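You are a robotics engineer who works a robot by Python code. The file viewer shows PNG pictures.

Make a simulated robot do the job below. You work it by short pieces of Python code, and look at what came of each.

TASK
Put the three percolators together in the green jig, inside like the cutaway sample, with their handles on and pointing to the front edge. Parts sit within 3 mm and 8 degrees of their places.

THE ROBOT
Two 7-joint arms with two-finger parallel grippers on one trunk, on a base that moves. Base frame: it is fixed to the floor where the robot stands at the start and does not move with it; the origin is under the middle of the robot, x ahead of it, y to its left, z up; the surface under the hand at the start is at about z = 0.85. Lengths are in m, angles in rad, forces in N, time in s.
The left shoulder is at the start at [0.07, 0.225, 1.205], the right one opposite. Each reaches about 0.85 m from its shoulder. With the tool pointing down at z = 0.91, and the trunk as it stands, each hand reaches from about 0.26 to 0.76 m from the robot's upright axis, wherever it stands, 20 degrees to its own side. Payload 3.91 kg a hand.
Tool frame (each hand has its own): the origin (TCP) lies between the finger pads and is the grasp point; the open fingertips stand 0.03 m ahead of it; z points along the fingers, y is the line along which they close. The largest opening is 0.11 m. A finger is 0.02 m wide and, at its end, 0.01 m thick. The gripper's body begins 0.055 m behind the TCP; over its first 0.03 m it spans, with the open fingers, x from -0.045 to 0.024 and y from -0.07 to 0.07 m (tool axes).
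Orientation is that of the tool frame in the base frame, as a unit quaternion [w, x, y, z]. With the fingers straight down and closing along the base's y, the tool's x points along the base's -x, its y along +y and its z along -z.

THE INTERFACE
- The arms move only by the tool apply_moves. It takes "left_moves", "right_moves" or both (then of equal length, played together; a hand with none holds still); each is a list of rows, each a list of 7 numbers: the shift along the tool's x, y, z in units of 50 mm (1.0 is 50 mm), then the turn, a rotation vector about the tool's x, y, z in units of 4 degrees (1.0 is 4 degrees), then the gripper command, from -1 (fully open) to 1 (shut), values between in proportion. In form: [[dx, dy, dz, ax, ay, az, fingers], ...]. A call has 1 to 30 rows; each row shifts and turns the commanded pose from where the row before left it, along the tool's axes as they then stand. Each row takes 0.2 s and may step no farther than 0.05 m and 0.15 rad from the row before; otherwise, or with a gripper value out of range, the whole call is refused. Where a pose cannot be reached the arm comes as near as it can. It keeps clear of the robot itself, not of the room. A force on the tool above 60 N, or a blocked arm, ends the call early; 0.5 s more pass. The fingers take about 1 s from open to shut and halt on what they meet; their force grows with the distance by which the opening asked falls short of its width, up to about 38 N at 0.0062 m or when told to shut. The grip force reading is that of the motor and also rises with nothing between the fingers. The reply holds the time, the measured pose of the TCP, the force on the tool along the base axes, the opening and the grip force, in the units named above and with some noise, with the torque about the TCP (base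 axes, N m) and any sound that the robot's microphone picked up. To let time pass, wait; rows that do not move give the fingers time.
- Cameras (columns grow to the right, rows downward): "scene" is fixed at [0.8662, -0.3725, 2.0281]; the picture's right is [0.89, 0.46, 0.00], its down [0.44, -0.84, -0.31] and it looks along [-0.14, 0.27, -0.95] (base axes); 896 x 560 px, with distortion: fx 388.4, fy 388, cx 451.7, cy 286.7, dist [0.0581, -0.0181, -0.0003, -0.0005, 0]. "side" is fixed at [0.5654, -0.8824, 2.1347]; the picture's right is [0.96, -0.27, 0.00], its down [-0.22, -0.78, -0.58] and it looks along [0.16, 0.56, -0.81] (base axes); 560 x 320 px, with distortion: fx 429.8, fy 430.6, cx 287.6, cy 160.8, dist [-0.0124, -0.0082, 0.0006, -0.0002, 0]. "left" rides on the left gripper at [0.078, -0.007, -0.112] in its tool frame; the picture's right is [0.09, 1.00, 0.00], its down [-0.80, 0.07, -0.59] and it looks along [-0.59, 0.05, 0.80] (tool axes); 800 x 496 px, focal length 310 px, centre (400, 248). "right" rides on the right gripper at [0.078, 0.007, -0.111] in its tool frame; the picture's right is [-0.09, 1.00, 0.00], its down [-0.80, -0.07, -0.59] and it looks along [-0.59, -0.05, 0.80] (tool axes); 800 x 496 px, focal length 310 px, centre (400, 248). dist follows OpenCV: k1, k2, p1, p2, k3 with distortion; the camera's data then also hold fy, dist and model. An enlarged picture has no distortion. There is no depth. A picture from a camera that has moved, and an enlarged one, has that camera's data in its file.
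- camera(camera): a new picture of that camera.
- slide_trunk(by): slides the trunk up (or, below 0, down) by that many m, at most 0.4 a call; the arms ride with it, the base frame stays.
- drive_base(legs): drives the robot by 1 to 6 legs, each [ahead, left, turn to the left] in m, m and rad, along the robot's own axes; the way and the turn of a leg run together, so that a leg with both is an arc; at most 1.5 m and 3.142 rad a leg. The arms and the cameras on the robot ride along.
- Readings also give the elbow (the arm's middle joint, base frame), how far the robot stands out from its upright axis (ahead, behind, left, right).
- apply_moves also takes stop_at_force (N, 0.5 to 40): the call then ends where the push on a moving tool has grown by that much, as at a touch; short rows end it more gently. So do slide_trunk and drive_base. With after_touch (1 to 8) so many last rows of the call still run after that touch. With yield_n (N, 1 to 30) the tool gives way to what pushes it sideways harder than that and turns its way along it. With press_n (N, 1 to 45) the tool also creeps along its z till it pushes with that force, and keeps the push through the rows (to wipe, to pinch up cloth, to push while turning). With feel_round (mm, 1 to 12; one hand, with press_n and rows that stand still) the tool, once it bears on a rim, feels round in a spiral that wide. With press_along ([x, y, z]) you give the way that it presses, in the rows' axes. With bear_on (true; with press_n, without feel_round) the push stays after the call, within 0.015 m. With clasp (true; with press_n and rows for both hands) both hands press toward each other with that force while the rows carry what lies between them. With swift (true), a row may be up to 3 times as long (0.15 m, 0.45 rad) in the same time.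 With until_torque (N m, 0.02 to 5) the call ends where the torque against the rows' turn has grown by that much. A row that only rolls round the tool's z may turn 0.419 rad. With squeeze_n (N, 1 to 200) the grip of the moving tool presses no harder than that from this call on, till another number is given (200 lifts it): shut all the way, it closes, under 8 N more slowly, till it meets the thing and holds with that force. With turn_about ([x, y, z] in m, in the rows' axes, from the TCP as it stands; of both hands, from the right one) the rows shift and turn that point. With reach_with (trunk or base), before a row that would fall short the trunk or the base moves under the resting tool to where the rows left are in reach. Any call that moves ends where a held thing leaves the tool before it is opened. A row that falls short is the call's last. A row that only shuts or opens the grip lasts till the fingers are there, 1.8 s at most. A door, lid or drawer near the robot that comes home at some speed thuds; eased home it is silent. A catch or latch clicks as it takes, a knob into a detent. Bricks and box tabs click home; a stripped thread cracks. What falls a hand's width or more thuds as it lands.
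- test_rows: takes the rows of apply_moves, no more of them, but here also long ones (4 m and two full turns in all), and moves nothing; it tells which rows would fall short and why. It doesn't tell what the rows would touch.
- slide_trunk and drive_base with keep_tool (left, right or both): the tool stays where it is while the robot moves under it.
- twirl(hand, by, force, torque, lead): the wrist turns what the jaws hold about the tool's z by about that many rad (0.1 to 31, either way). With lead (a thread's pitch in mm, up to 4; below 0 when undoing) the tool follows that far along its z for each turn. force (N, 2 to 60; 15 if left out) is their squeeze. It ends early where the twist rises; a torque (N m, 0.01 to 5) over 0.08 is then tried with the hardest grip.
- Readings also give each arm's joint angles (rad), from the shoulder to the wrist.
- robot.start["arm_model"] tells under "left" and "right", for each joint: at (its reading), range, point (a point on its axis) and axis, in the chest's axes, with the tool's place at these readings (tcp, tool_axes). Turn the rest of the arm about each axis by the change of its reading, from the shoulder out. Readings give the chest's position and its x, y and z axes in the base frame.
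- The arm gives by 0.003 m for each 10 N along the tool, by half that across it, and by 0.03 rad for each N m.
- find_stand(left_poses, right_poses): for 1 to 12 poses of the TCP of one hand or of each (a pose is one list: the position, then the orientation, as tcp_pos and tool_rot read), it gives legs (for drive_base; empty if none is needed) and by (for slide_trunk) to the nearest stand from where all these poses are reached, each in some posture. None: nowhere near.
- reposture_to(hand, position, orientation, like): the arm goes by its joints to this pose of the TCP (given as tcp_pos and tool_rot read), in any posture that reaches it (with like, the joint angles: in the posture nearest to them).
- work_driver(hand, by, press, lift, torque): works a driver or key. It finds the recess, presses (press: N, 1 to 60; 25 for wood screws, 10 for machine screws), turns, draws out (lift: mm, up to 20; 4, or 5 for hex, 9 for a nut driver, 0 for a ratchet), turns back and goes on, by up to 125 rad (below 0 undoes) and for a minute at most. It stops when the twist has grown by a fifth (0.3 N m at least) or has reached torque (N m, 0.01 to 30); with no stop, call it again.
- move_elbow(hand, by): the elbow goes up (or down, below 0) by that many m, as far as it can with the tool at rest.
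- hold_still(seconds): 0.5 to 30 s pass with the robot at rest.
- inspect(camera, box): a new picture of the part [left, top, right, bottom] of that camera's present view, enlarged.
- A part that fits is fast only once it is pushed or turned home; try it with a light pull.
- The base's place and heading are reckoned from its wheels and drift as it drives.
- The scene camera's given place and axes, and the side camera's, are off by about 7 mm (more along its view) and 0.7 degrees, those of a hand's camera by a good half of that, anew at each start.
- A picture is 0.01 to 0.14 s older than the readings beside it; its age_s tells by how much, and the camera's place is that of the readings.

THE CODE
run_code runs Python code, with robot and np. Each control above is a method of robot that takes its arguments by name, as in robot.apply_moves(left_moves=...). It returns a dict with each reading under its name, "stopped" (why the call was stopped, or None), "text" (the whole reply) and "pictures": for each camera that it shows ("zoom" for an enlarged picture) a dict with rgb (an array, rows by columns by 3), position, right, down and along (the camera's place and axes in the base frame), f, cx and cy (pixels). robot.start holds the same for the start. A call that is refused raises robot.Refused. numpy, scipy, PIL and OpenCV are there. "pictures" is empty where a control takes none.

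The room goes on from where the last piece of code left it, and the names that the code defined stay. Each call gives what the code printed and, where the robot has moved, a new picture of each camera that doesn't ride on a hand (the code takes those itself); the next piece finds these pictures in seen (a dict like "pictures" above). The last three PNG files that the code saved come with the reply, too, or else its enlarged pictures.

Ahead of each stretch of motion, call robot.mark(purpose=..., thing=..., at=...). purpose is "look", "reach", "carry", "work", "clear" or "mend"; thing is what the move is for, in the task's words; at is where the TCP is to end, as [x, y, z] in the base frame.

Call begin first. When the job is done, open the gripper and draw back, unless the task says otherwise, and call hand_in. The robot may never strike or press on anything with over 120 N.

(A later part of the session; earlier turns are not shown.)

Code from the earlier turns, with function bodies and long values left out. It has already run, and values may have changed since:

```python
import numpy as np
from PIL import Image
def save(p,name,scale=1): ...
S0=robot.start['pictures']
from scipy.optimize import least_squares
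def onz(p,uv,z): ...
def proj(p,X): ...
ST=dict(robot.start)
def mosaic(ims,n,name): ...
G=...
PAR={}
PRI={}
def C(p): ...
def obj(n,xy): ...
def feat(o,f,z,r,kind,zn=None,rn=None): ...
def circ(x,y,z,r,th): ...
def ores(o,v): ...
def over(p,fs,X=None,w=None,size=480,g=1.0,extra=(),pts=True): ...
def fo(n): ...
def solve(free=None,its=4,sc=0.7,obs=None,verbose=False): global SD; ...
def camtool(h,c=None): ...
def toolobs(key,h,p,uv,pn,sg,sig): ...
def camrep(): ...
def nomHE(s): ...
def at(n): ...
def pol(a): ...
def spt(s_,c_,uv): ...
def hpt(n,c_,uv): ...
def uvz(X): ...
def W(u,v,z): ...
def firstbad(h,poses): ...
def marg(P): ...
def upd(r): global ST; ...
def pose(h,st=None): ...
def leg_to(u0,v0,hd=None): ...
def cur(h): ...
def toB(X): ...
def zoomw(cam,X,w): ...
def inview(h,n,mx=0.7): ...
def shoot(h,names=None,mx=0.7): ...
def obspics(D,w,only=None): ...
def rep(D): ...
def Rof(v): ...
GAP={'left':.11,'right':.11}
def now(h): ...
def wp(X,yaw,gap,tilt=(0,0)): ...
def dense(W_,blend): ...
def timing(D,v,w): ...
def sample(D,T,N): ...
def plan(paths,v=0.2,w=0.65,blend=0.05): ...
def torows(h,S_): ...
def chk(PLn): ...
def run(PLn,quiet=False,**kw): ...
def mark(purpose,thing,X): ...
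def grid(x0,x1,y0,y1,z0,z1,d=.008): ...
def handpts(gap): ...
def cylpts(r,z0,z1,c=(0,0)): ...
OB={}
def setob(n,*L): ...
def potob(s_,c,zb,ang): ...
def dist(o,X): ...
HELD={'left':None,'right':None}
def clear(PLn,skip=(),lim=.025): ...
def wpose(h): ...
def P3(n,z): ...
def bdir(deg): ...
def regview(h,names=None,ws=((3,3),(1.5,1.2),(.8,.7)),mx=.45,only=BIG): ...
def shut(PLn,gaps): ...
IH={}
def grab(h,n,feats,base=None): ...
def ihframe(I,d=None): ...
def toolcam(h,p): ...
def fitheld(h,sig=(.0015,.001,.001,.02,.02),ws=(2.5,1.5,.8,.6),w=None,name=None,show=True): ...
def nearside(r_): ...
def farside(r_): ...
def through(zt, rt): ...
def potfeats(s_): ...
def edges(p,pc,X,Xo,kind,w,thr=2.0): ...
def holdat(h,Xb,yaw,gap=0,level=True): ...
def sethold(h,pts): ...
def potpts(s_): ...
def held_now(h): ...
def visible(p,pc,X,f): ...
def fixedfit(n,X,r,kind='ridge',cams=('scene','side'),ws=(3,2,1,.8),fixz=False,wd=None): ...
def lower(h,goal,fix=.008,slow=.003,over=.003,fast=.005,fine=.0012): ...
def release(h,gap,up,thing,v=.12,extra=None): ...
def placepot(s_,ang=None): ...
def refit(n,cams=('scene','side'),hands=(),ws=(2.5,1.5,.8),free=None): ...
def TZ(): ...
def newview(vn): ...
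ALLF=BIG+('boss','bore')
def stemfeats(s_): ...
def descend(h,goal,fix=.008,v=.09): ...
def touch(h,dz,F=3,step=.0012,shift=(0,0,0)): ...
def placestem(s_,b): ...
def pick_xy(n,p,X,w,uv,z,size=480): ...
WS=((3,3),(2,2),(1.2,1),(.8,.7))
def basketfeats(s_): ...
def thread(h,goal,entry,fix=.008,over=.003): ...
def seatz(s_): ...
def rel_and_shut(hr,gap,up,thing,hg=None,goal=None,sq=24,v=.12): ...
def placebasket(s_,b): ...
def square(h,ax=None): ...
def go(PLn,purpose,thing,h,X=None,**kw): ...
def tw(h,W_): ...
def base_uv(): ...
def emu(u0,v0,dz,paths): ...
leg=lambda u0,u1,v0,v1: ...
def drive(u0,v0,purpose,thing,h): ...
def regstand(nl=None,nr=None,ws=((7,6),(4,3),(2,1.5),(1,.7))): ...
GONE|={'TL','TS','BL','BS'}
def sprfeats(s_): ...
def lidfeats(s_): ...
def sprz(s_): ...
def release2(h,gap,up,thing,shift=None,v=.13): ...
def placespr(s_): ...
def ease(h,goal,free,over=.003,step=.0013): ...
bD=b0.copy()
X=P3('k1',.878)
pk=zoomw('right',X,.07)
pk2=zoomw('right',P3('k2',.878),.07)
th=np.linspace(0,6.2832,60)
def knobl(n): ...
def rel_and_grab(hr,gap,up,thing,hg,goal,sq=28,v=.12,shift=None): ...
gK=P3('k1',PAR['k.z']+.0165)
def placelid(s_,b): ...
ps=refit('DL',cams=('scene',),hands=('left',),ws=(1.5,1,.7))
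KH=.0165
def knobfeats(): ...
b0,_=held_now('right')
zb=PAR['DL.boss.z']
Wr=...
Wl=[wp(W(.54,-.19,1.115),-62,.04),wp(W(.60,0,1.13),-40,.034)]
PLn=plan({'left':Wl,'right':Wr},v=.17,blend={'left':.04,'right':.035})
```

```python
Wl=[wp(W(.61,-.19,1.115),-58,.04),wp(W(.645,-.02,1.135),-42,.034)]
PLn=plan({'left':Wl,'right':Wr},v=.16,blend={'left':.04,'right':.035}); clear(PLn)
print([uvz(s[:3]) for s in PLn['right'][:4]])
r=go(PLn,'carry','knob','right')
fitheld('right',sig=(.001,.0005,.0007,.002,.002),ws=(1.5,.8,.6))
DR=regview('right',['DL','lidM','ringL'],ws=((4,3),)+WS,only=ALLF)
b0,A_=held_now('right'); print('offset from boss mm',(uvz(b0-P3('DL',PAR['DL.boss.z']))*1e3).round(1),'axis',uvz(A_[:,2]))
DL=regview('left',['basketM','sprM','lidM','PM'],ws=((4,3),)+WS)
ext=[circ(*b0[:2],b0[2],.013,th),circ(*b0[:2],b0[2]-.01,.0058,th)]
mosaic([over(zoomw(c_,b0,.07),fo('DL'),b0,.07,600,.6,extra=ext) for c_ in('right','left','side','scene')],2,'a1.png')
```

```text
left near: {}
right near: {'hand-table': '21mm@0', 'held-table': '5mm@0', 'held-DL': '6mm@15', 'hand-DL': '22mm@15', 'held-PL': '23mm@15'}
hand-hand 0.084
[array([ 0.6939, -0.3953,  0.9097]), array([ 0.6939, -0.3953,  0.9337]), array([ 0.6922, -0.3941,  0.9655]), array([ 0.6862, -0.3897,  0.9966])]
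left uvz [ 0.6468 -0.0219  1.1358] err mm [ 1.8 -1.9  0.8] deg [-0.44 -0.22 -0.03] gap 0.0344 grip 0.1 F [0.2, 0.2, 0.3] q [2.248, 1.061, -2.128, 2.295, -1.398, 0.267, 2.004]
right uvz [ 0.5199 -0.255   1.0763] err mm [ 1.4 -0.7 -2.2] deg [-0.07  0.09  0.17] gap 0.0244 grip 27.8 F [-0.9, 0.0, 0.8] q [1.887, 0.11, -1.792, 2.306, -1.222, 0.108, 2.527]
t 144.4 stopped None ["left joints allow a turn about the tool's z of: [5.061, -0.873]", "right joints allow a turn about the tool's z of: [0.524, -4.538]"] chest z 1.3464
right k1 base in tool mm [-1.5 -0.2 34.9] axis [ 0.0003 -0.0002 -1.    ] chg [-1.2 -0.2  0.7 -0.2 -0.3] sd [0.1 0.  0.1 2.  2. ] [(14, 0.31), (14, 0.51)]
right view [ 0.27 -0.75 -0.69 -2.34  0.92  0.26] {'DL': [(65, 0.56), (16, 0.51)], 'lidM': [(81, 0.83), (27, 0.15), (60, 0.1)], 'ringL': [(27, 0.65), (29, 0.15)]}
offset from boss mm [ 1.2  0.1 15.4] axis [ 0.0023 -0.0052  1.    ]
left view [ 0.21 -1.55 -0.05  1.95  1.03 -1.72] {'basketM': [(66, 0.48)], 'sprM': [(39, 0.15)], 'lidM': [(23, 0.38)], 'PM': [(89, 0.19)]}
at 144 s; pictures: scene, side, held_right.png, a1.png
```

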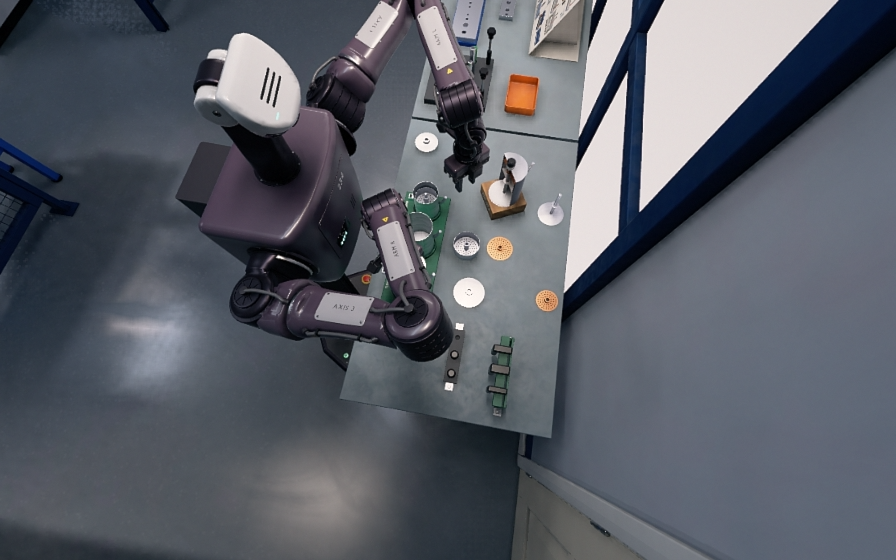

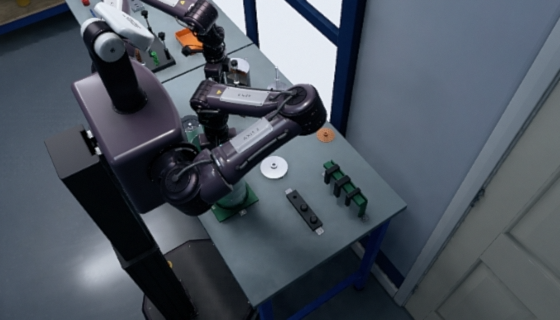

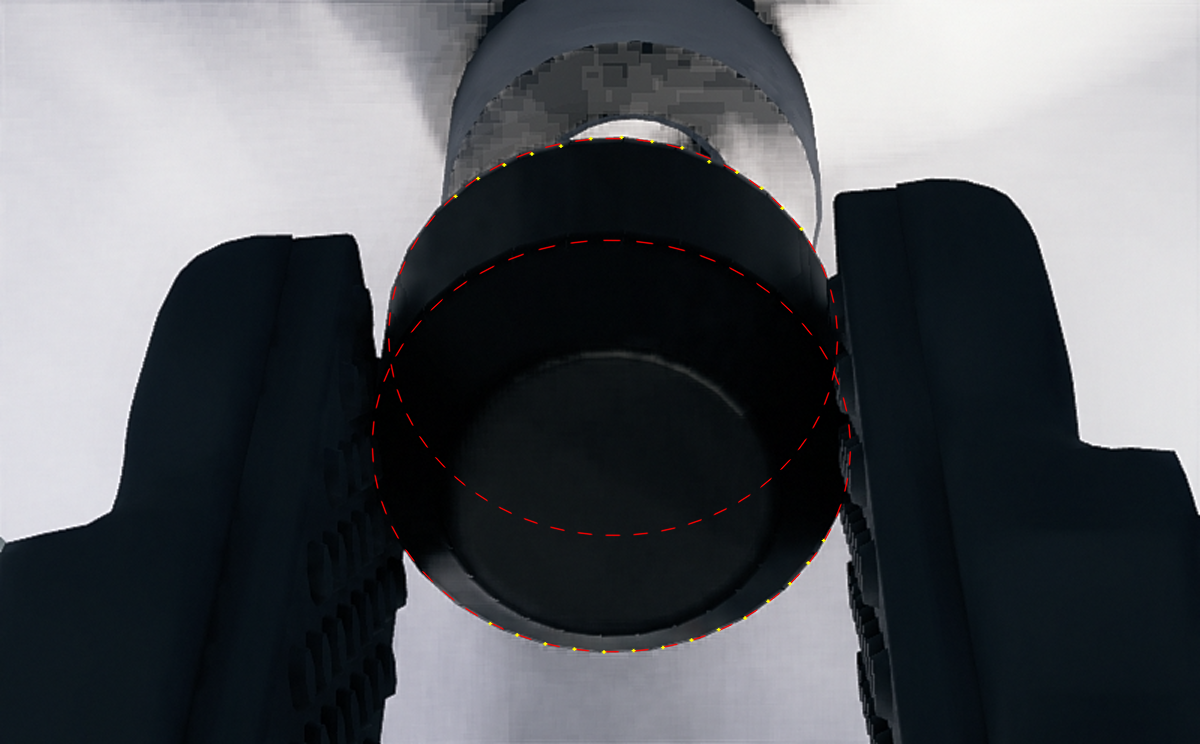

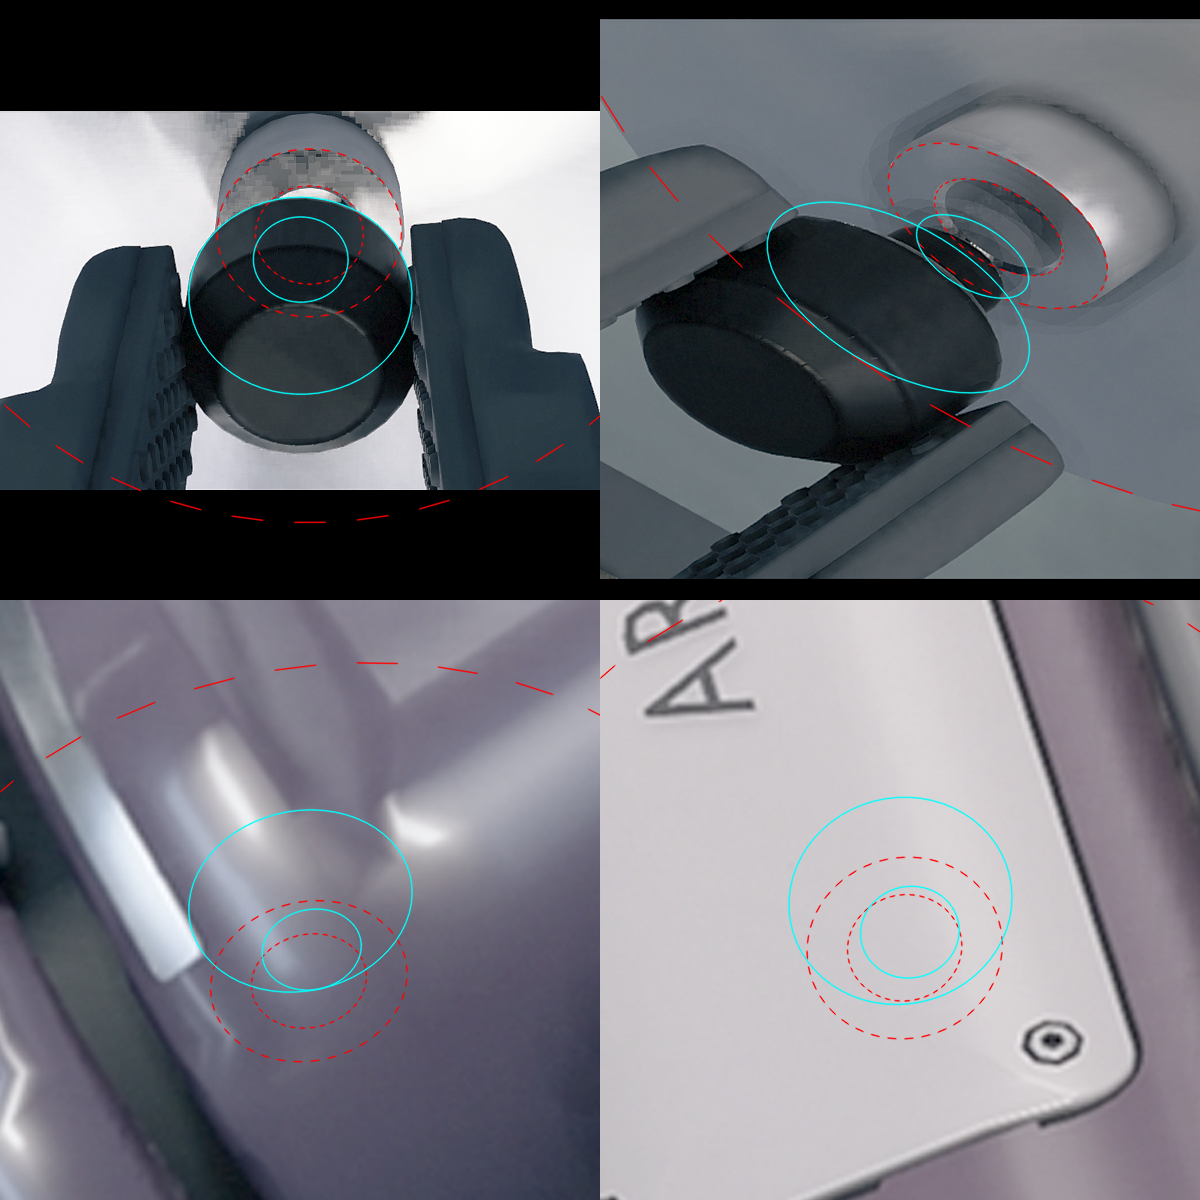

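```python
DL=regview('left',['DL','basketM','sprM','PM'],ws=WS[1:],only=ALLF)
pR=zoomw('right',b0,.07); pL=zoomw('left',b0,.07)
def fitcircles(views,x0,feats,sig,ws=(2.5,1.5,.8,.5),verbose=True):
    """feats(x)-> list of (centre,r,kind,side,views)"""
    x=np.array(x0,float); th=np.linspace(0,2*np.pi,90,endpoint=False)
    for w_ in ws:
        E=[]
        for j,(c_,r_,k,side,vs) in enumerate(feats(x)):
            for vi in vs:
                p=views[vi];pc=C(p); X=circ(*c_,r_,th); dd=(np.array(c_)-pc['position'])@pc['along']
                e,n_,ok=edges(p,pc,X,circ(*c_,r_*1.05,th),k,max(1.5,w_/1000/dd*p['f']),3.0); cam=pc['position']-np.array(c_); cs=(np.cos(th)*cam[0]+np.sin(th)*cam[1])/np.linalg.norm(cam[:2])
                if side: ok&=cs*side>.45
                E.append((j,pc,th[ok],e[ok],n_[ok]))
        def f(x,raw=False):
            F=feats(x); rr=[((np.atleast_2d(proj(pc,circ(*F[j][0],F[j][1],t)))-e)*n_).sum(1) if len(t) else np.zeros(0) for j,pc,t,e,n_ in E]
            if raw: return rr
            s=max(.8,2*w_); return np.r_[np.concatenate([np.sign(q)*s*np.sqrt(np.log1p((q/s)**2))*np.sqrt(min(1,12/max(len(q),1))) for q in rr]),(x-x0)/np.array(sig)]
        s=least_squares(f,x,x_scale=1e-3); x=s.x
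    if verbose: print('sd',(np.sqrt(np.diag(np.linalg.inv(s.jac.T@s.jac)))*1e3).round(2),[(len(q),round(float(np.median(np.abs(q))),2)) for q in f(x,True) if len(q)])
    return x
def kf(x): return [((x[0],x[1],x[2]),x[3],'bout',1,[0,1]),((x[0],x[1],x[2]+x[4]),x[3],'bout',-1,[0]),((x[0],x[1],x[2]-x[5]),x[6],'bout',1,[1]),((x[0],x[1],x[2]+x[7]),x[8],'any',-1,[1])]
P,R=wpose('right'); x0=np.r_[b0+R@[.0012,0,-.0022],.013,.0125,.009,.0056,.0165,.009]
x=fitcircles([pR,pL],x0,kf,[.002,.002,.003,.0003,.002,.002,.0005,.002,.0005]); print((x[3:]*1e3).round(2)); print('knob base in tool',(R.T@(x[:3]-P)*1e3).round(2),'off boss',(uvz(x[:3]-P3('DL',PAR['DL.boss.z']))*1e3).round(2))
ext=[circ(*c_,r_,th) for c_,r_,*_ in kf(x)]
mosaic([over(p,fo('DL'),b0,.055,750,.5,extra=ext,pts=False) for p in(pR,pL)],2,'a1.png')
```

```text
left view [ 0.07 -1.65  0.06  1.75  1.43 -2.  ] {'DL': [(57, 0.91), (39, 0.4), (23, 0.45)], 'basketM': [(66, 0.53), (25, 0.52)], 'sprM': [(37, 0.18), (11, 1.25), (19, 0.29)], 'PM': [(89, 0.18)]}
sd [0.03 0.06 0.12 0.08 0.33 0.23 0.22 0.19 0.21] [(31, 0.36), (31, 0.26), (32, 0.24), (31, 0.26), (31, 0.12)]
[12.87 11.94 10.24  5.67 15.94  9.04]
knob base in tool [-0.29 -0.13 32.44] off boss [ 0.76 -1.05 17.8 ]
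at 144 s; pictures: a1.png
```

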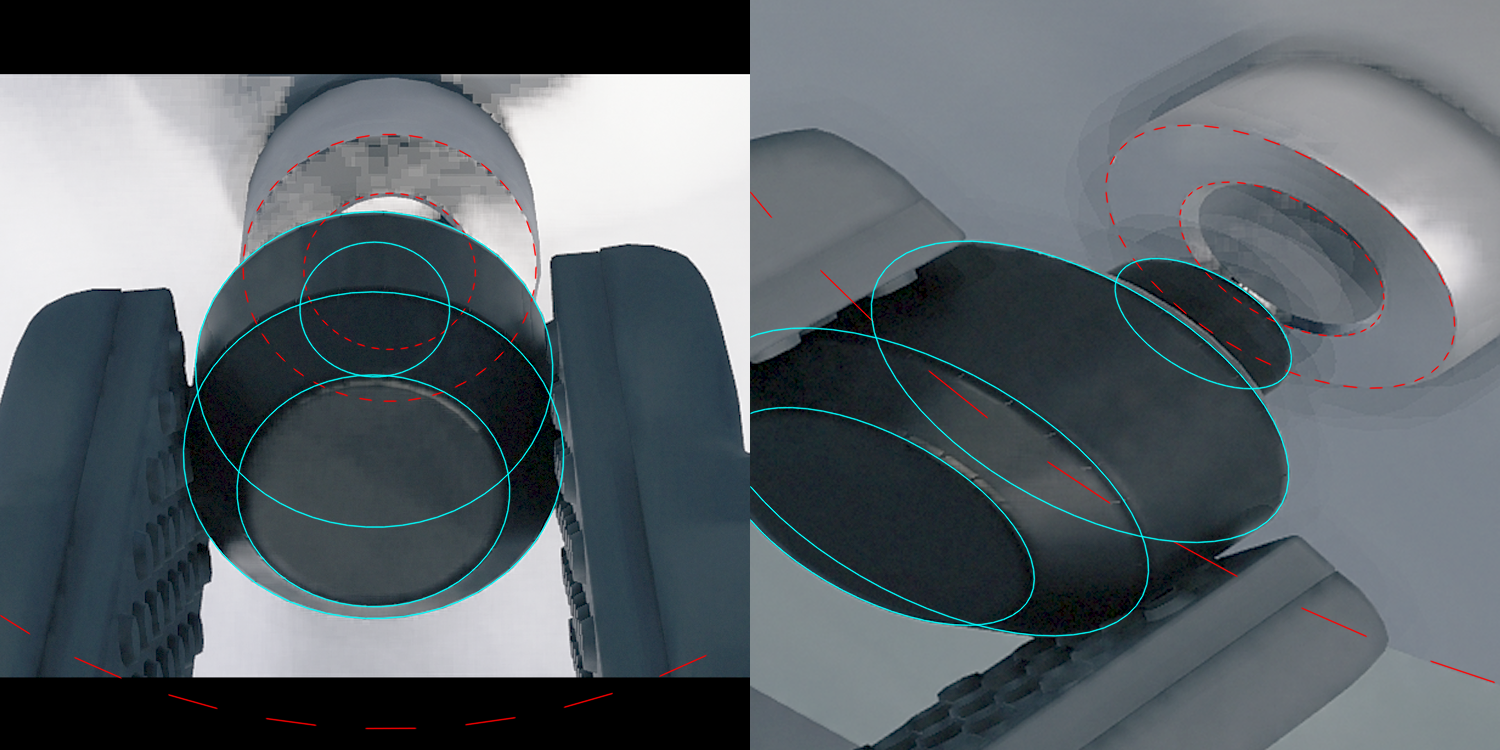

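```python
KH=.016
def knobfeats(): return [(.012,.0129,'bout',farside(.013)),(0.0,.0129,'bout',nearside(.013))]
IH['right'].update(o=R.T@(x[:3]-P),d=np.zeros(5),feats=knobfeats())
b0,_=held_now('right'); zb=PAR['DL.boss.z']
g=holdat('right',P3('DL',zb),70)
PLn=ease('right',g,b0[2]-zb-.0102-.001,over=.002,step=.0012); print(len(PLn['right']))
r=go(PLn,'carry','knob','right',X=g,stop_at_force=4); print(r['right_moment'])
def knobcheck(n,hands=('right','left')):
    P,R=wpose('right'); b,_=held_now('right'); views=[zoomw(h,b,.07) for h in hands]
    kf2=lambda x:[((x[0],x[1],x[2]),.0129,'bout',1,list(range(len(views)))),((x[0],x[1],x[2]+.012),.0129,'bout',-1,[0]),((x[0],x[1],x[2]+.016),.009,'any',-1,list(range(1,len(views))))]
    x=fitcircles(views,b,kf2,[.001,.001,.001],ws=(1.5,.8,.5)); print('in tool',(R.T@(x-P)*1e3).round(2),'off boss',(uvz(x-P3(n,PAR[n+'.boss.z']))*1e3).round(2))
    mosaic([over(p,fo(n),b,.055,700,.5,extra=[circ(*c_,r_,th) for c_,r_,*_ in kf2(x)],pts=False) for p in views],len(views),'a1.png'); return x
DR=regview('right',['DL','lidM','ringL'],ws=WS[1:]); DL=regview('left',['DL','basketM','sprM','PM'],ws=WS[1:])
x=knobcheck('DL')
```

```text
15
right uvz [ 0.5191 -0.2538  1.0683] err mm [ 0.7  0.5 11.5] deg [-0.28 -0.46 -0.08] gap 0.0244 grip 28.9 F [0.8, 0.1, -0.9] q [1.887, 0.084, -1.819, 2.293, -1.206, 0.098, 2.532]
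t 146.6 stopped stopped in row 9 (right hand): the force on the tool changed by as much as was asked; the commanded pose now lies on the row's line, as far along as the tool got ["right joints allow a turn about the tool's z of: [0.349, -4.363]", "stopped in row 9 (right hand): the force on the tool changed by as much as was asked; the commanded pose now lies on the row's line, as far along as the tool got"] chest z 1.3453
[0.01, -0.01, -0.04]
right view [-0.07 -1.24 -0.17 -2.43  3.42 -0.12] {'DL': [(62, 0.25)], 'lidM': [(80, 0.55)], 'ringL': [(28, 0.42), (28, 0.15)]}
left view [-0.33 -1.78  0.19  1.52  2.24 -1.5 ] {'DL': [(55, 0.42)], 'basketM': [(66, 0.54)], 'sprM': [(37, 0.15)], 'PM': [(90, 0.2)]}
sd [0.04 0.03 0.03] [(31, 1.69), (30, 0.28), (32, 0.67), (31, 0.38)]
in tool [-0.57 -0.08 32.8 ] off boss [-0.    0.06  8.74]
at 147 s; pictures: scene, side, a1.png
```

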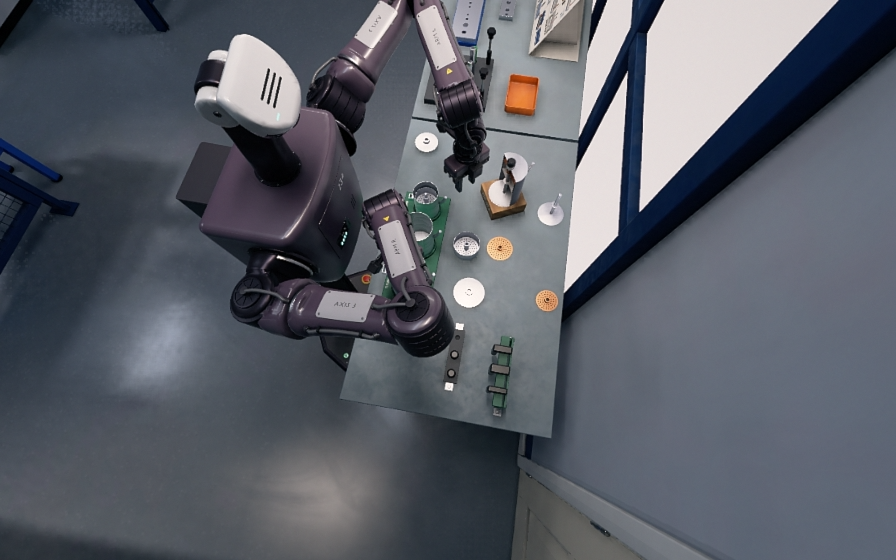

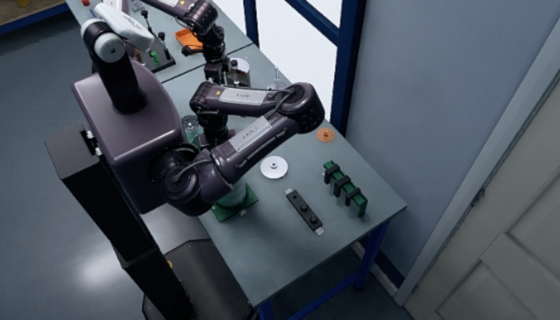

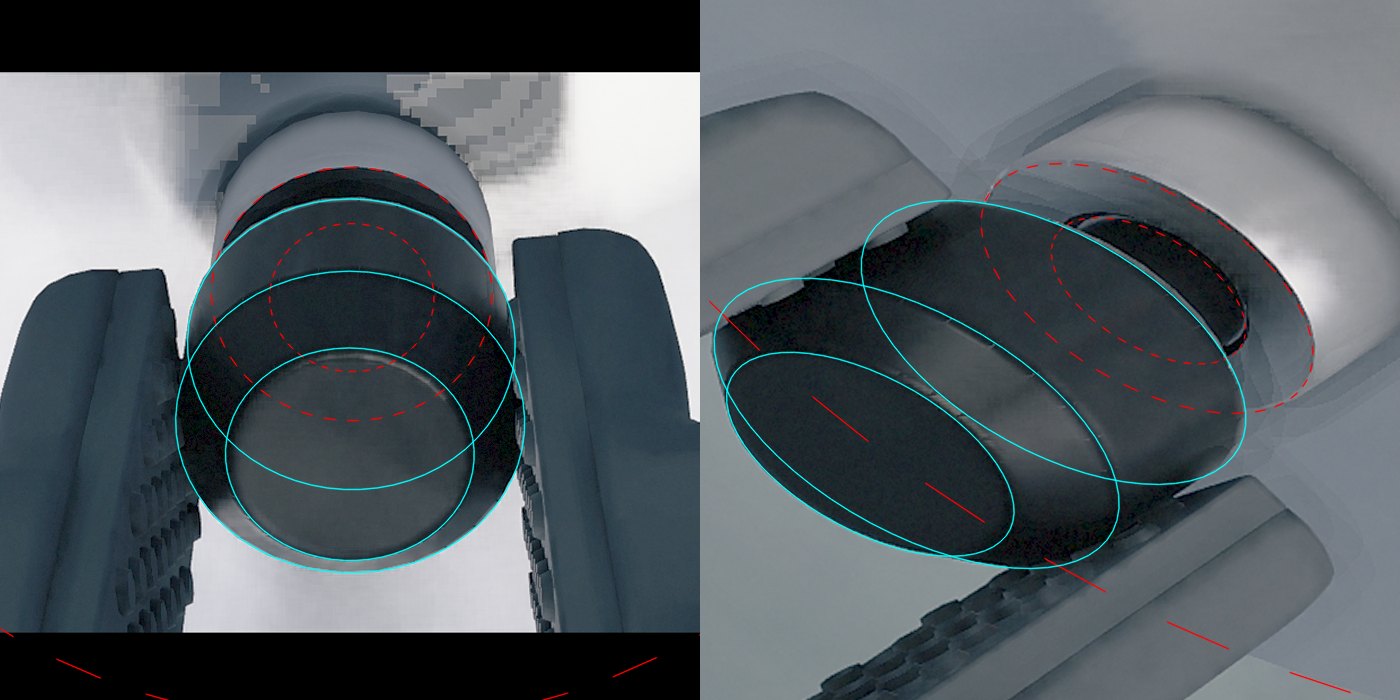

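```python
Xp=P3('DL',PAR['DL.boss.z']+.009); pL2=zoomw('left',Xp,.03)
mosaic([over(pL,[],Xp+[0,0,.003],.028,750,.35),over(pL2,[],Xp-[0,0,.006],.028,750,.35)],2,'a1.png')
```

```text
at 147 s; pictures: a1.png
```

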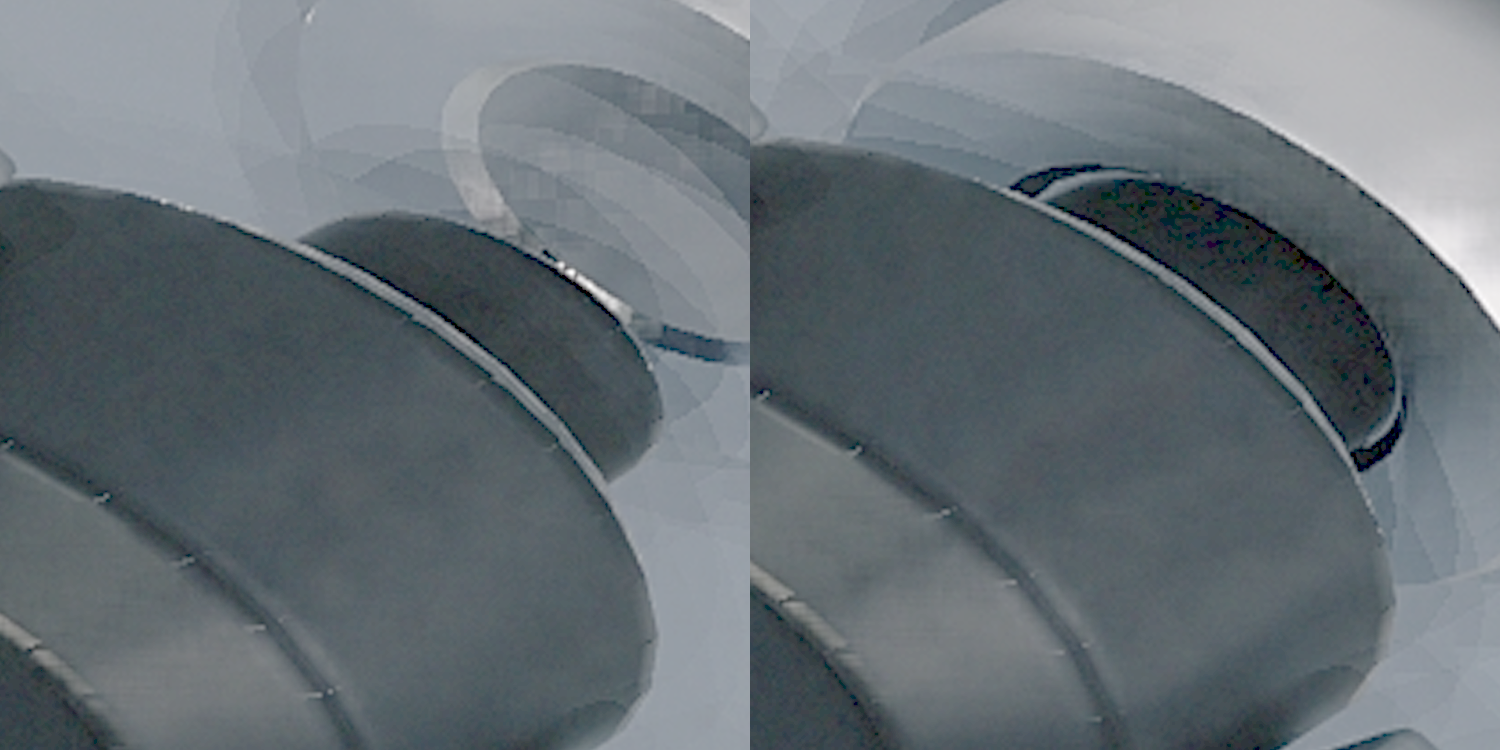

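```python
mark('work','knob',now('right')[:3]-[0,0,.0088])
r=touch('right',.0156,F=20,step=.0012); print(r['right_moment'])
DR=regview('right',['DL','lidM','ringL'],ws=WS[1:]); DL=regview('left',['DL','basketM','sprM','PM'],ws=WS[1:])
x=knobcheck('DL')
```

```text
right uvz [ 0.5194 -0.2536  1.0609] err mm [1.  0.8 8.6] deg [-0.05  0.03 -0.08] gap 0.0244 grip 28.0 F [0.9, -0.5, 1.1] q [1.871, 0.079, -1.836, 2.285, -1.203, 0.075, 2.527]
t 149.9 stopped stopped in row 13 (right hand): the force on the tool changed by as much as was asked; the commanded pose now lies on the row's line, as far along as the tool got ["right joints allow a turn about the tool's z of: [0.349, -4.363]", 'heard: snap', "stopped in row 13 (right hand): the force on the tool changed by as much as was asked; the commanded pose now lies on the row's line, as far along as the tool got"] chest z 1.3451
[0.04, -0.02, -0.01]
right view [ 0.46 -1.2  -0.47 -1.88  0.38 -0.12] {'DL': [(55, 0.48)], 'lidM': [(80, 0.6)], 'ringL': [(28, 0.61), (28, 0.14)]}
left view [-0.04 -1.57  0.1   2.    1.49 -1.1 ] {'DL': [(58, 0.55)], 'basketM': [(66, 0.49)], 'sprM': [(37, 0.14)], 'PM': [(90, 0.35)]}
sd [0.04 0.03 0.03] [(32, 1.58), (23, 0.43), (32, 0.94), (31, 0.16)]
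in tool [-0.46 -0.08 32.6 ] off boss [0.08 0.08 1.79]
at 150 s; pictures: scene, side, a1.png
```

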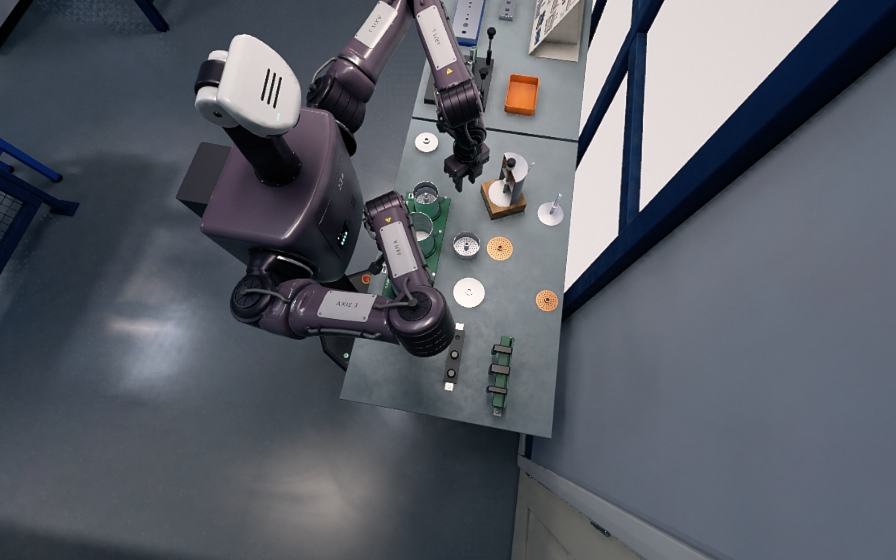

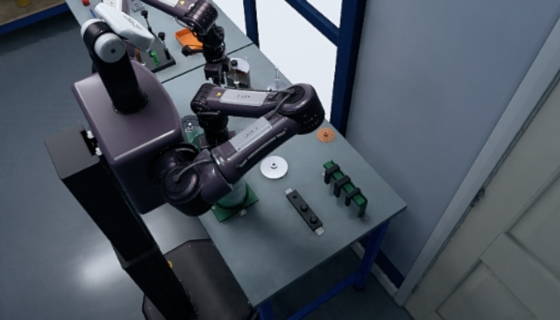

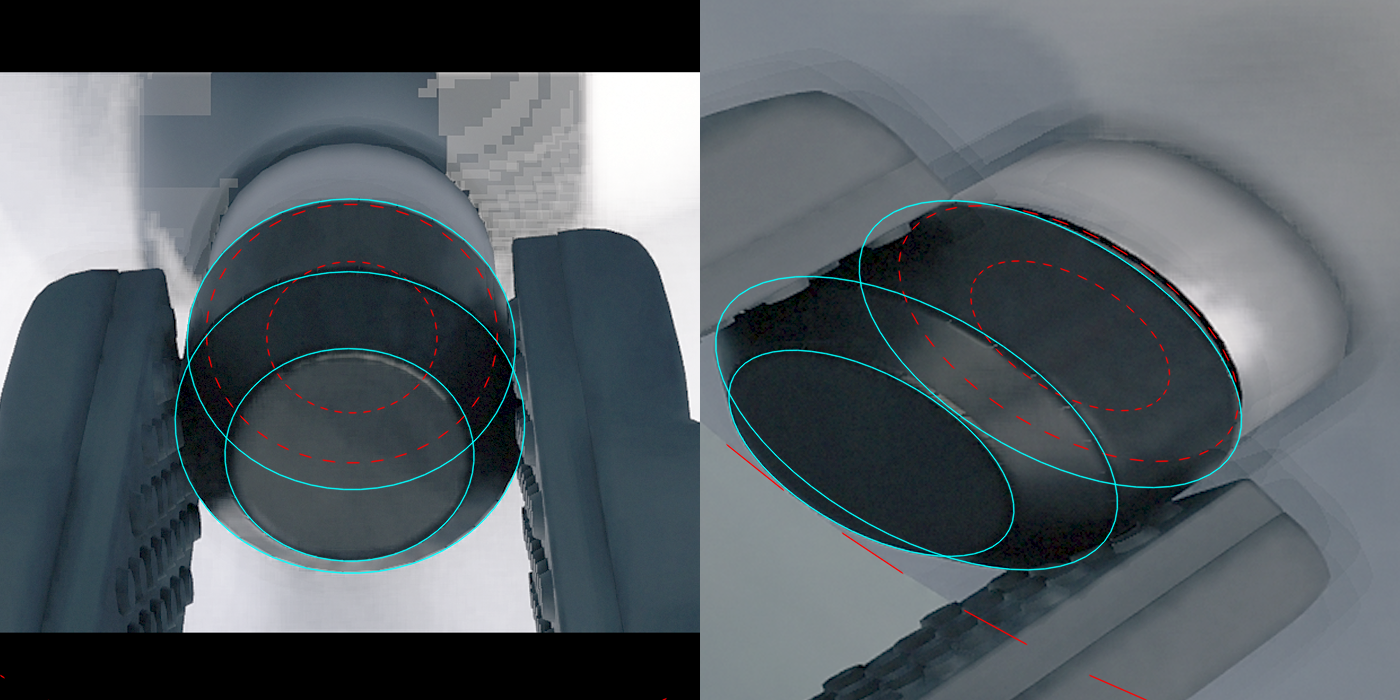

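```python
import inspect as _i
for k,v in OB.items():
    print(k,[ (o[0],)+tuple(np.round(o[1:],3)) if o[0]=='c' else o[0] for o in v])
print(GONE)
for n in G:
    try: print(n,uvz(P3(n,0))[:2].round(4),end='; ')
    except Exception as e: pass
print()
print({k:round(float(v),4) for k,v in PAR.items() if k.endswith('.z') or k.endswith('.r')})
p=robot.camera(camera='scene')['pictures']['scene']; Image.fromarray(p['rgb']).save('a1.png')
```

```text
sprS [('c', np.float64(0.973), np.float64(0.073), np.float64(0.035), np.float64(0.85), np.float64(0.854)), ('c', np.float64(0.973), np.float64(0.073), np.float64(0.008), np.float64(0.85), np.float64(0.864))]
lidS [('c', np.float64(0.36), np.float64(0.405), np.float64(0.041), np.float64(0.85), np.float64(0.862)), ('c', np.float64(0.36), np.float64(0.405), np.float64(0.012), np.float64(0.85), np.float64(0.874))]
basketM [('c', np.float64(0.667), np.float64(0.115), np.float64(0.043), np.float64(0.85), np.float64(0.894))]
stemM [('c', np.float64(0.861), np.float64(0.362), np.float64(0.044), np.float64(0.85), np.float64(0.854)), ('c', np.float64(0.861), np.float64(0.362), np.float64(0.005), np.float64(0.85), np.float64(0.973)), ('c', np.float64(0.861), np.float64(0.362), np.float64(0.012), np.float64(0.89), np.float64(0.914))]
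sprM [('c', np.float64(0.765), np.float64(0.166), np.float64(0.043), np.float64(0.85), np.float64(0.854)), ('c', np.float64(0.765), np.float64(0.166), np.float64(0.008), np.float64(0.85), np.float64(0.864))]
lidM [('c', np.float64(0.744), np.float64(-0.018), np.float64(0.049), np.float64(0.85), np.float64(0.862)), ('c', np.float64(0.744), np.float64(-0.018), np.float64(0.012), np.float64(0.85), np.float64(0.874))]
k2 [('c', np.float64(0.796), np.float64(-0.216), np.float64(0.013), np.float64(0.85), np.float64(0.885))]
k3 [('c', np.float64(0.813), np.float64(-0.268), np.float64(0.013), np.float64(0.85), np.float64(0.885))]
sample [('c', np.float64(0.694), np.float64(0.331), np.float64(0.05), np.float64(0.85), np.float64(1.056)), ('c', np.float64(0.694), np.float64(0.331), np.float64(0.013), np.float64(0.85), np.float64(1.074)), ('c', np.float64(0.749), np.float64(0.384), np.float64(0.012), np.float64(0.95), np.float64(1.035)), ('c', np.float64(0.694), np.float64(0.331), np.float64(0.085), np.float64(0.85), np.float64(0.9))]
rack ['b']
jig ['b']
table ['b']
nb ['b', 'b']
hM ['b']
hL ['b']
hS ['b']
PL [('c', np.float64(0.573), np.float64(-0.085), np.float64(0.056), np.float64(0.86), np.float64(1.01)), ('c', np.float64(0.512), np.float64(-0.104), np.float64(0.014), np.float64(0.96), np.float64(0.976)), ('c', np.float64(0.647), np.float64(-0.061), np.float64(0.012), np.float64(0.96), np.float64(1.012))]
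PM [('c', np.float64(0.528), np.float64(0.053), np.float64(0.048), np.float64(0.86), np.float64(0.99)), ('c', np.float64(0.475), np.float64(0.036), np.float64(0.014), np.float64(0.94), np.float64(0.956)), ('c', np.float64(0.595), np.float64(0.074), np.float64(0.012), np.float64(0.94), np.float64(0.992))]
PS [('c', np.float64(0.488), np.float64(0.177), np.float64(0.04), np.float64(0.86), np.float64(0.97)), ('c', np.float64(0.443), np.float64(0.162), np.float64(0.014), np.float64(0.92), np.float64(0.936)), ('c', np.float64(0.547), np.float64(0.195), np.float64(0.012), np.float64(0.92), np.float64(0.972))]
DL [('c', np.float64(0.572), np.float64(-0.084), np.float64(0.057), np.float64(1.009), np.float64(1.014)), ('c', np.float64(0.572), np.float64(-0.084), np.float64(0.012), np.float64(1.011), np.float64(1.026))]
{'stemL', 'TS', 'potM', 'basketL', 'lidL', 'potL', 'BS', 'PL', 'TL', 'potS', 'stemS', 'basketS', 'SL', 'BL', 'k1', 'sprL'}
ringS [0.5187 0.0191]; ringM [ 0.5188 -0.1107]; ringL [ 0.5188 -0.2554]; basketM [ 0.6711 -0.0944]; sprM [ 0.7803 -0.0744]; lidL [ 0.9047 -0.1005]; lidM [ 0.7045 -0.2447]; potS [ 0.8332 -0.2601]; sprS [ 0.9513 -0.2268]; stemM [0.9327 0.0835]; stemS [ 0.4443 -0.4254]; basketS [ 0.4658 -0.5581]; stemL [ 0.5853 -0.5187]; k1 [ 0.6936 -0.3949]; k2 [ 0.6937 -0.4498]; k3 [ 0.6937 -0.5047]; sprL [ 0.9069 -0.4457]; potM [0.5025 0.1748]; basketL [0.6153 0.308 ]; potL [0.8102 0.2945]; lidS [0.462  0.2895]; sample [0.7801 0.0911]; PL [ 0.5188 -0.2549]; TL [ 0.5193 -0.2544]; PM [ 0.518  -0.1108]; PS [0.5188 0.0188]; BL [ 0.5196 -0.2548]; TS [0.5188 0.0186]; BS [0.5199 0.0189]; SL [ 0.5185 -0.2546]; DL [ 0.5186 -0.2541]; 
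{'potS.rim.z': 0.9605, 'potS.rim.r': 0.0395, 'basketS.rim.z': 0.8869, 'basketS.rim.r': 0.034, 'tube.r': 0.0076, 'bore.r': 0.0055, 'foot.z': 0.8525, 'stemS.foot.r': 0.036, 'stemS.top.z': 0.9517, 'stop.r': 0.0035, 'spr.z': 0.8531, 'sprS.disc.r': 0.0344, 'sprb.z': 0.8632, 'sprbore.r': 0.0058, 'lid.z': 0.8584, 'lidS.disc.r': 0.0414, 'lidb.z': 0.8733, 'lidbore.r': 0.0068, 'ring.z': 0.8726, 'ringS.out.r': 0.0469, 'ringS.in.r': 0.0428, 'k.z': 0.8841, 'k.r': 0.0085, 'potM.rim.z': 0.9806, 'potM.rim.r': 0.0475, 'basketM.rim.z': 0.8926, 'basketM.rim.r': 0.0421, 'stemM.foot.r': 0.0439, 'stemM.top.z': 0.9718, 'sprM.disc.r': 0.0424, 'lidM.disc.r': 0.0492, 'ringM.out.r': 0.0549, 'ringM.in.r': 0.0508, 'potL.rim.z': 1.0005, 'potL.rim.r': 0.0554, 'basketL.rim.z': 0.8989, 'basketL.rim.r': 0.05, 'stemL.foot.r': 0.0519, 'stemL.top.z': 0.992, 'sprL.disc.r': 0.0503, 'lidL.disc.r': 0.0571, 'ringL.out.r': 0.0629, 'ringL.in.r': 0.0588, 'basketS.tube.z': 0.884, 'basketM.tube.z': 0.8906, 'basketL.tube.z': 0.8965, 'floor.z': 0.8608, 'ringS.floor.r': 0.0405, 'stemS.collar.z': 0.899, 'collar.r': 0.0116, 'sprboss.r': 0.0085, 'lidboss.r': 0.0115, 'ringM.floor.r': 0.0484, 'stemM.collar.z': 0.913, 'ringL.floor.r': 0.0564, 'stemL.collar.z': 0.9269, 'PL.rim.z': 1.0105, 'potM.inner.z': 0.8523, 'potM.inner.r': 0.0468, 'TL.top.z': 1.0049, 'PM.rim.z': 0.9902, 'PS.rim.z': 0.9703, 'BL.rim.z': 0.9884, 'TS.top.z': 0.9649, 'BS.rim.z': 0.9484, 'SL.disc.z': 0.9913, 'SL.boss.z': 1.0014, 'DL.disc.z': 1.0118, 'DL.boss.z': 1.0263}
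at 150 s; pictures: a1.png
```

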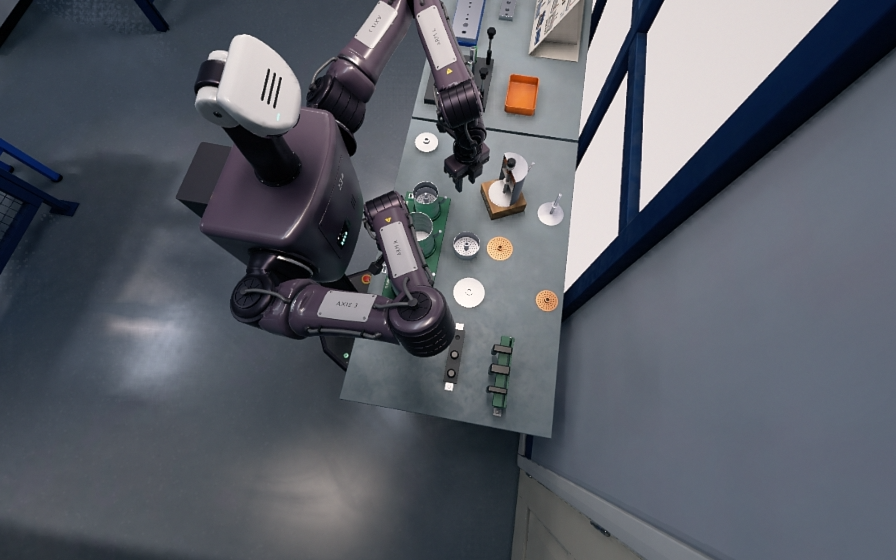

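```python
Xs=W(.762,.103,1.06)
ims=[]
for cam,X,w in [('left',Xs,.12),('side',Xs,.16),('scene',Xs,.16),('left',P3('DL',1.03),.06),('right',P3('DL',1.03),.06)]:
    try:
        p=zoomw(cam,X,w); ims.append(Image.fromarray(p['rgb']).resize((640,400)))
    except Exception as e: print(cam,e)
p=robot.camera(camera='left')['pictures']['left']; ims.append(Image.fromarray(p['rgb']).resize((640,400)))
M=Image.new('RGB',(1920,800))
for i,im in enumerate(ims): M.paste(im,((i%3)*640,(i//3)*400))
M.save('a1.png')
```

```text
at 150 s; pictures: a1.png
```

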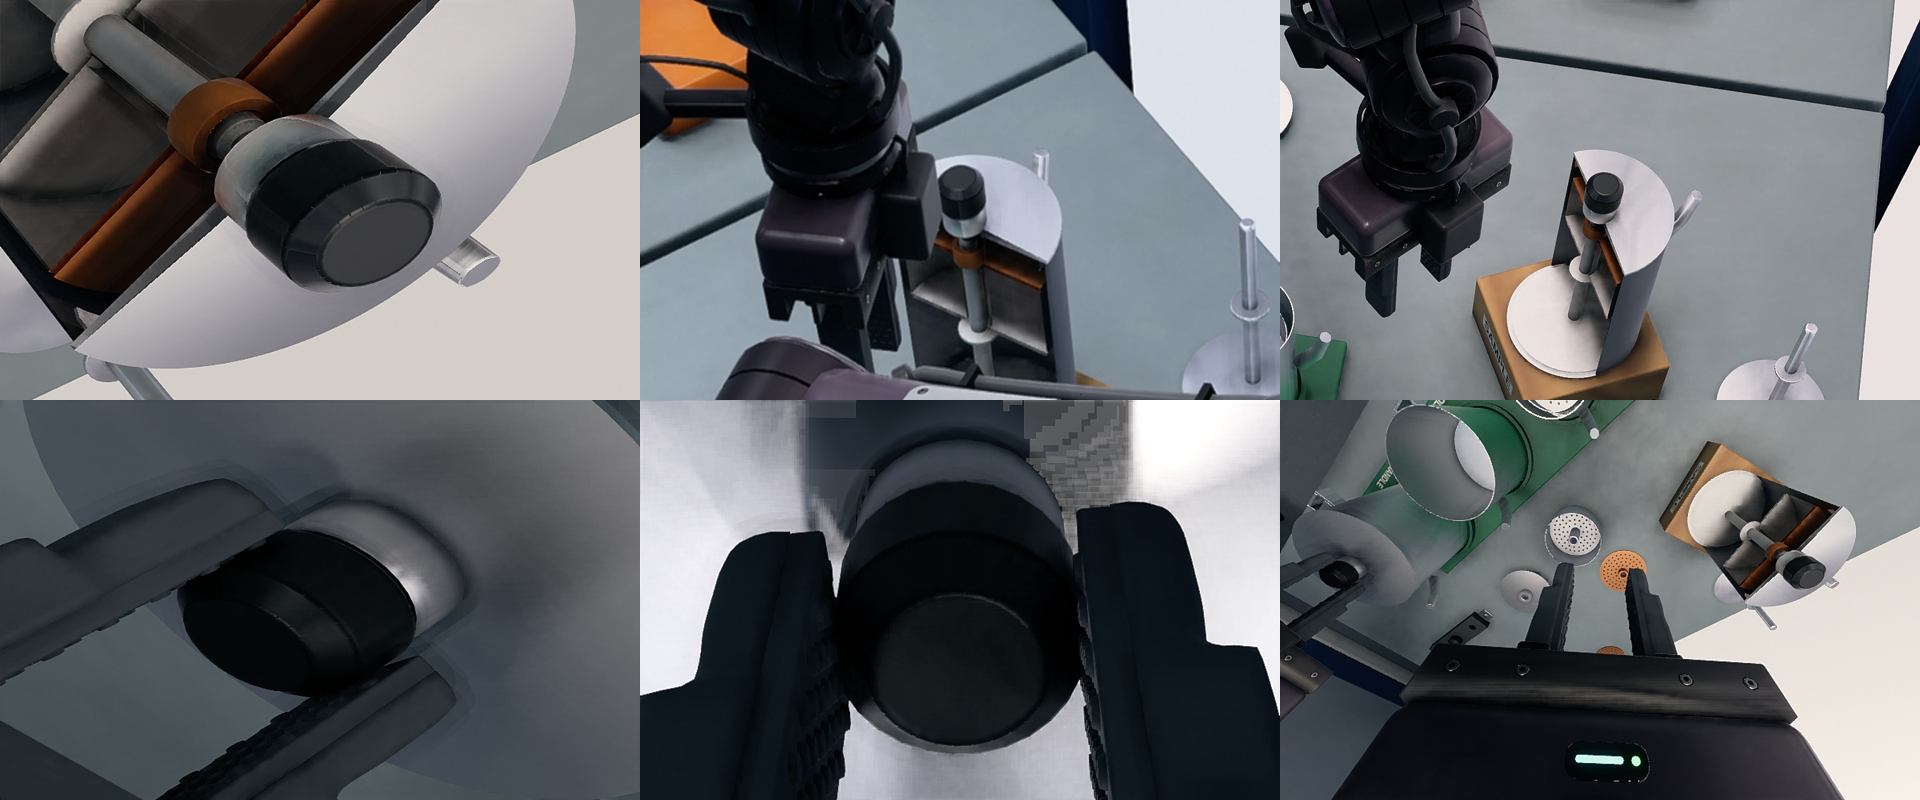

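```python
pc=C(S0['scene'])
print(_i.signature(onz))
for px,z in [((519,470),0),((516,550),0),((552,436),TZ()),((578,143),TZ()),((565,300),TZ())]:
    try: print(px,uvz(onz(pc,np.array(px,float),z)))
    except Exception as e: print(e)
print(OB['nb'],OB['table'],OB['rack'])
print(now('left'),now('right'),base_uv())
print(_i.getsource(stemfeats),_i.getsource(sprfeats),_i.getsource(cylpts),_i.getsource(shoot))
```

```text
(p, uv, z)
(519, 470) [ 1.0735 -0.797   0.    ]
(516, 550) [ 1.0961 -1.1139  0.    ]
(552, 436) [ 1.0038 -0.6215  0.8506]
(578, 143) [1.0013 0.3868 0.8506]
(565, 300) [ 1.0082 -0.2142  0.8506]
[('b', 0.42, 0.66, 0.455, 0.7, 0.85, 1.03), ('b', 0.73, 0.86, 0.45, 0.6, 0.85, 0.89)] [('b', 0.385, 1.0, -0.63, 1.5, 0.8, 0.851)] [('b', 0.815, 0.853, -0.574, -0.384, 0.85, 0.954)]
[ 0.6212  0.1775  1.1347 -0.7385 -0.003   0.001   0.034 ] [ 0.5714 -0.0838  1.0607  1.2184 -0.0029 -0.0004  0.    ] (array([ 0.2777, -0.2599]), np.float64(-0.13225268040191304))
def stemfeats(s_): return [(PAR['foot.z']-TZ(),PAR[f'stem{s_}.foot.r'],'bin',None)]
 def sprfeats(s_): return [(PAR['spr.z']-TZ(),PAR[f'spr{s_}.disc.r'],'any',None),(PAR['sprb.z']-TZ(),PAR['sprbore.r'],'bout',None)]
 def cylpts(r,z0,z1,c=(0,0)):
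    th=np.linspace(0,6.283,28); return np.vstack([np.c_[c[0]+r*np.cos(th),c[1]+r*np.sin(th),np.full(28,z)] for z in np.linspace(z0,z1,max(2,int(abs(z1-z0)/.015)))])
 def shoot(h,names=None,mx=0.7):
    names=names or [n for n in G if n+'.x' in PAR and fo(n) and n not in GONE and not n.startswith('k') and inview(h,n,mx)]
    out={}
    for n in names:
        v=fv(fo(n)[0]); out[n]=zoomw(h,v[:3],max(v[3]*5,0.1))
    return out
at 150 s; pictures: none, as the robot has not moved
```

```python
OB['KL']=[('c',*at('DL'),.013,1.026,1.045)]
(uc,vc),_=base_uv(); B2=(.318,-.06); shB=W(B2[0]-uc,B2[1]-vc,0)
def relplan(h,gap,up,wps,other=None,v=.25,blend=.05):
    """open, then rise and flow on through wps; other={h2:[wps]} moves along"""
    s0=now(h); s1=s0.copy(); s1[6]=gap; s2=s1.copy(); s2[2]+=up
    g0=GAP[h]; GAP[h]=gap; D={h:[s2]+list(wps)}; D.update(other or {}); PLn=plan(D,v=v,blend=blend); GAP[h]=g0
    return {k:np.vstack([s1 if k==h else now(k),S_]) for k,S_ in PLn.items()}
gl=wp(P3('stemM',1.025)-shB,-10,.034); gr=wp(P3('sprS',.975)-shB,0,.04)
HELD['right']=None
PL1=relplan('right',.04,.055,[wp(W(.85,-.39,1.05),10,.04),gr],{'left':[wp(W(.80,-.085,1.10),-22,.034),gl]},blend=.03)
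clear(PL1); chk(PL1)
print(uvz(PL1['right'][:,:3]).round(3)[:8] if False else [tuple(uvz(s[:3]).round(3)) for s in PL1['right'][:8]])
PD={h:np.vstack([PL1[h]]+[PL1[h][-1]+np.r_[shB*t,0,0,0,0] for t in np.linspace(0,1,8)]) for h in PL1}; clear(PD,lim=.05)
```

```text
right near: {'hand-PL': '21mm@1', 'hand-DL': '5mm@0', 'hand-KL': '-5mm@0'}
left near: {}
hand-hand 0.142
{'right': 15, 'left': 15} every row is in reach
[(np.float64(0.518), np.float64(-0.254), np.float64(1.061)), (np.float64(0.518), np.float64(-0.254), np.float64(1.072)), (np.float64(0.524), np.float64(-0.257), np.float64(1.106)), (np.float64(0.563), np.float64(-0.272), np.float64(1.107)), (np.float64(0.601), np.float64(-0.288), np.float64(1.099)), (np.float64(0.64), np.float64(-0.304), np.float64(1.092)), (np.float64(0.679), np.float64(-0.32), np.float64(1.084)), (np.float64(0.718), np.float64(-0.336), np.float64(1.076))]
right near: {'hand-PL': '21mm@1', 'hand-DL': '5mm@0', 'hand-KL': '-5mm@0', 'hand-hM': '28mm@12', 'hand-rack': '30mm@13', 'hand-hL': '39mm@13'}
left near: {'hand-stemM': '22mm@22'}
hand-hand 0.142
at 150 s; pictures: scene, side
```

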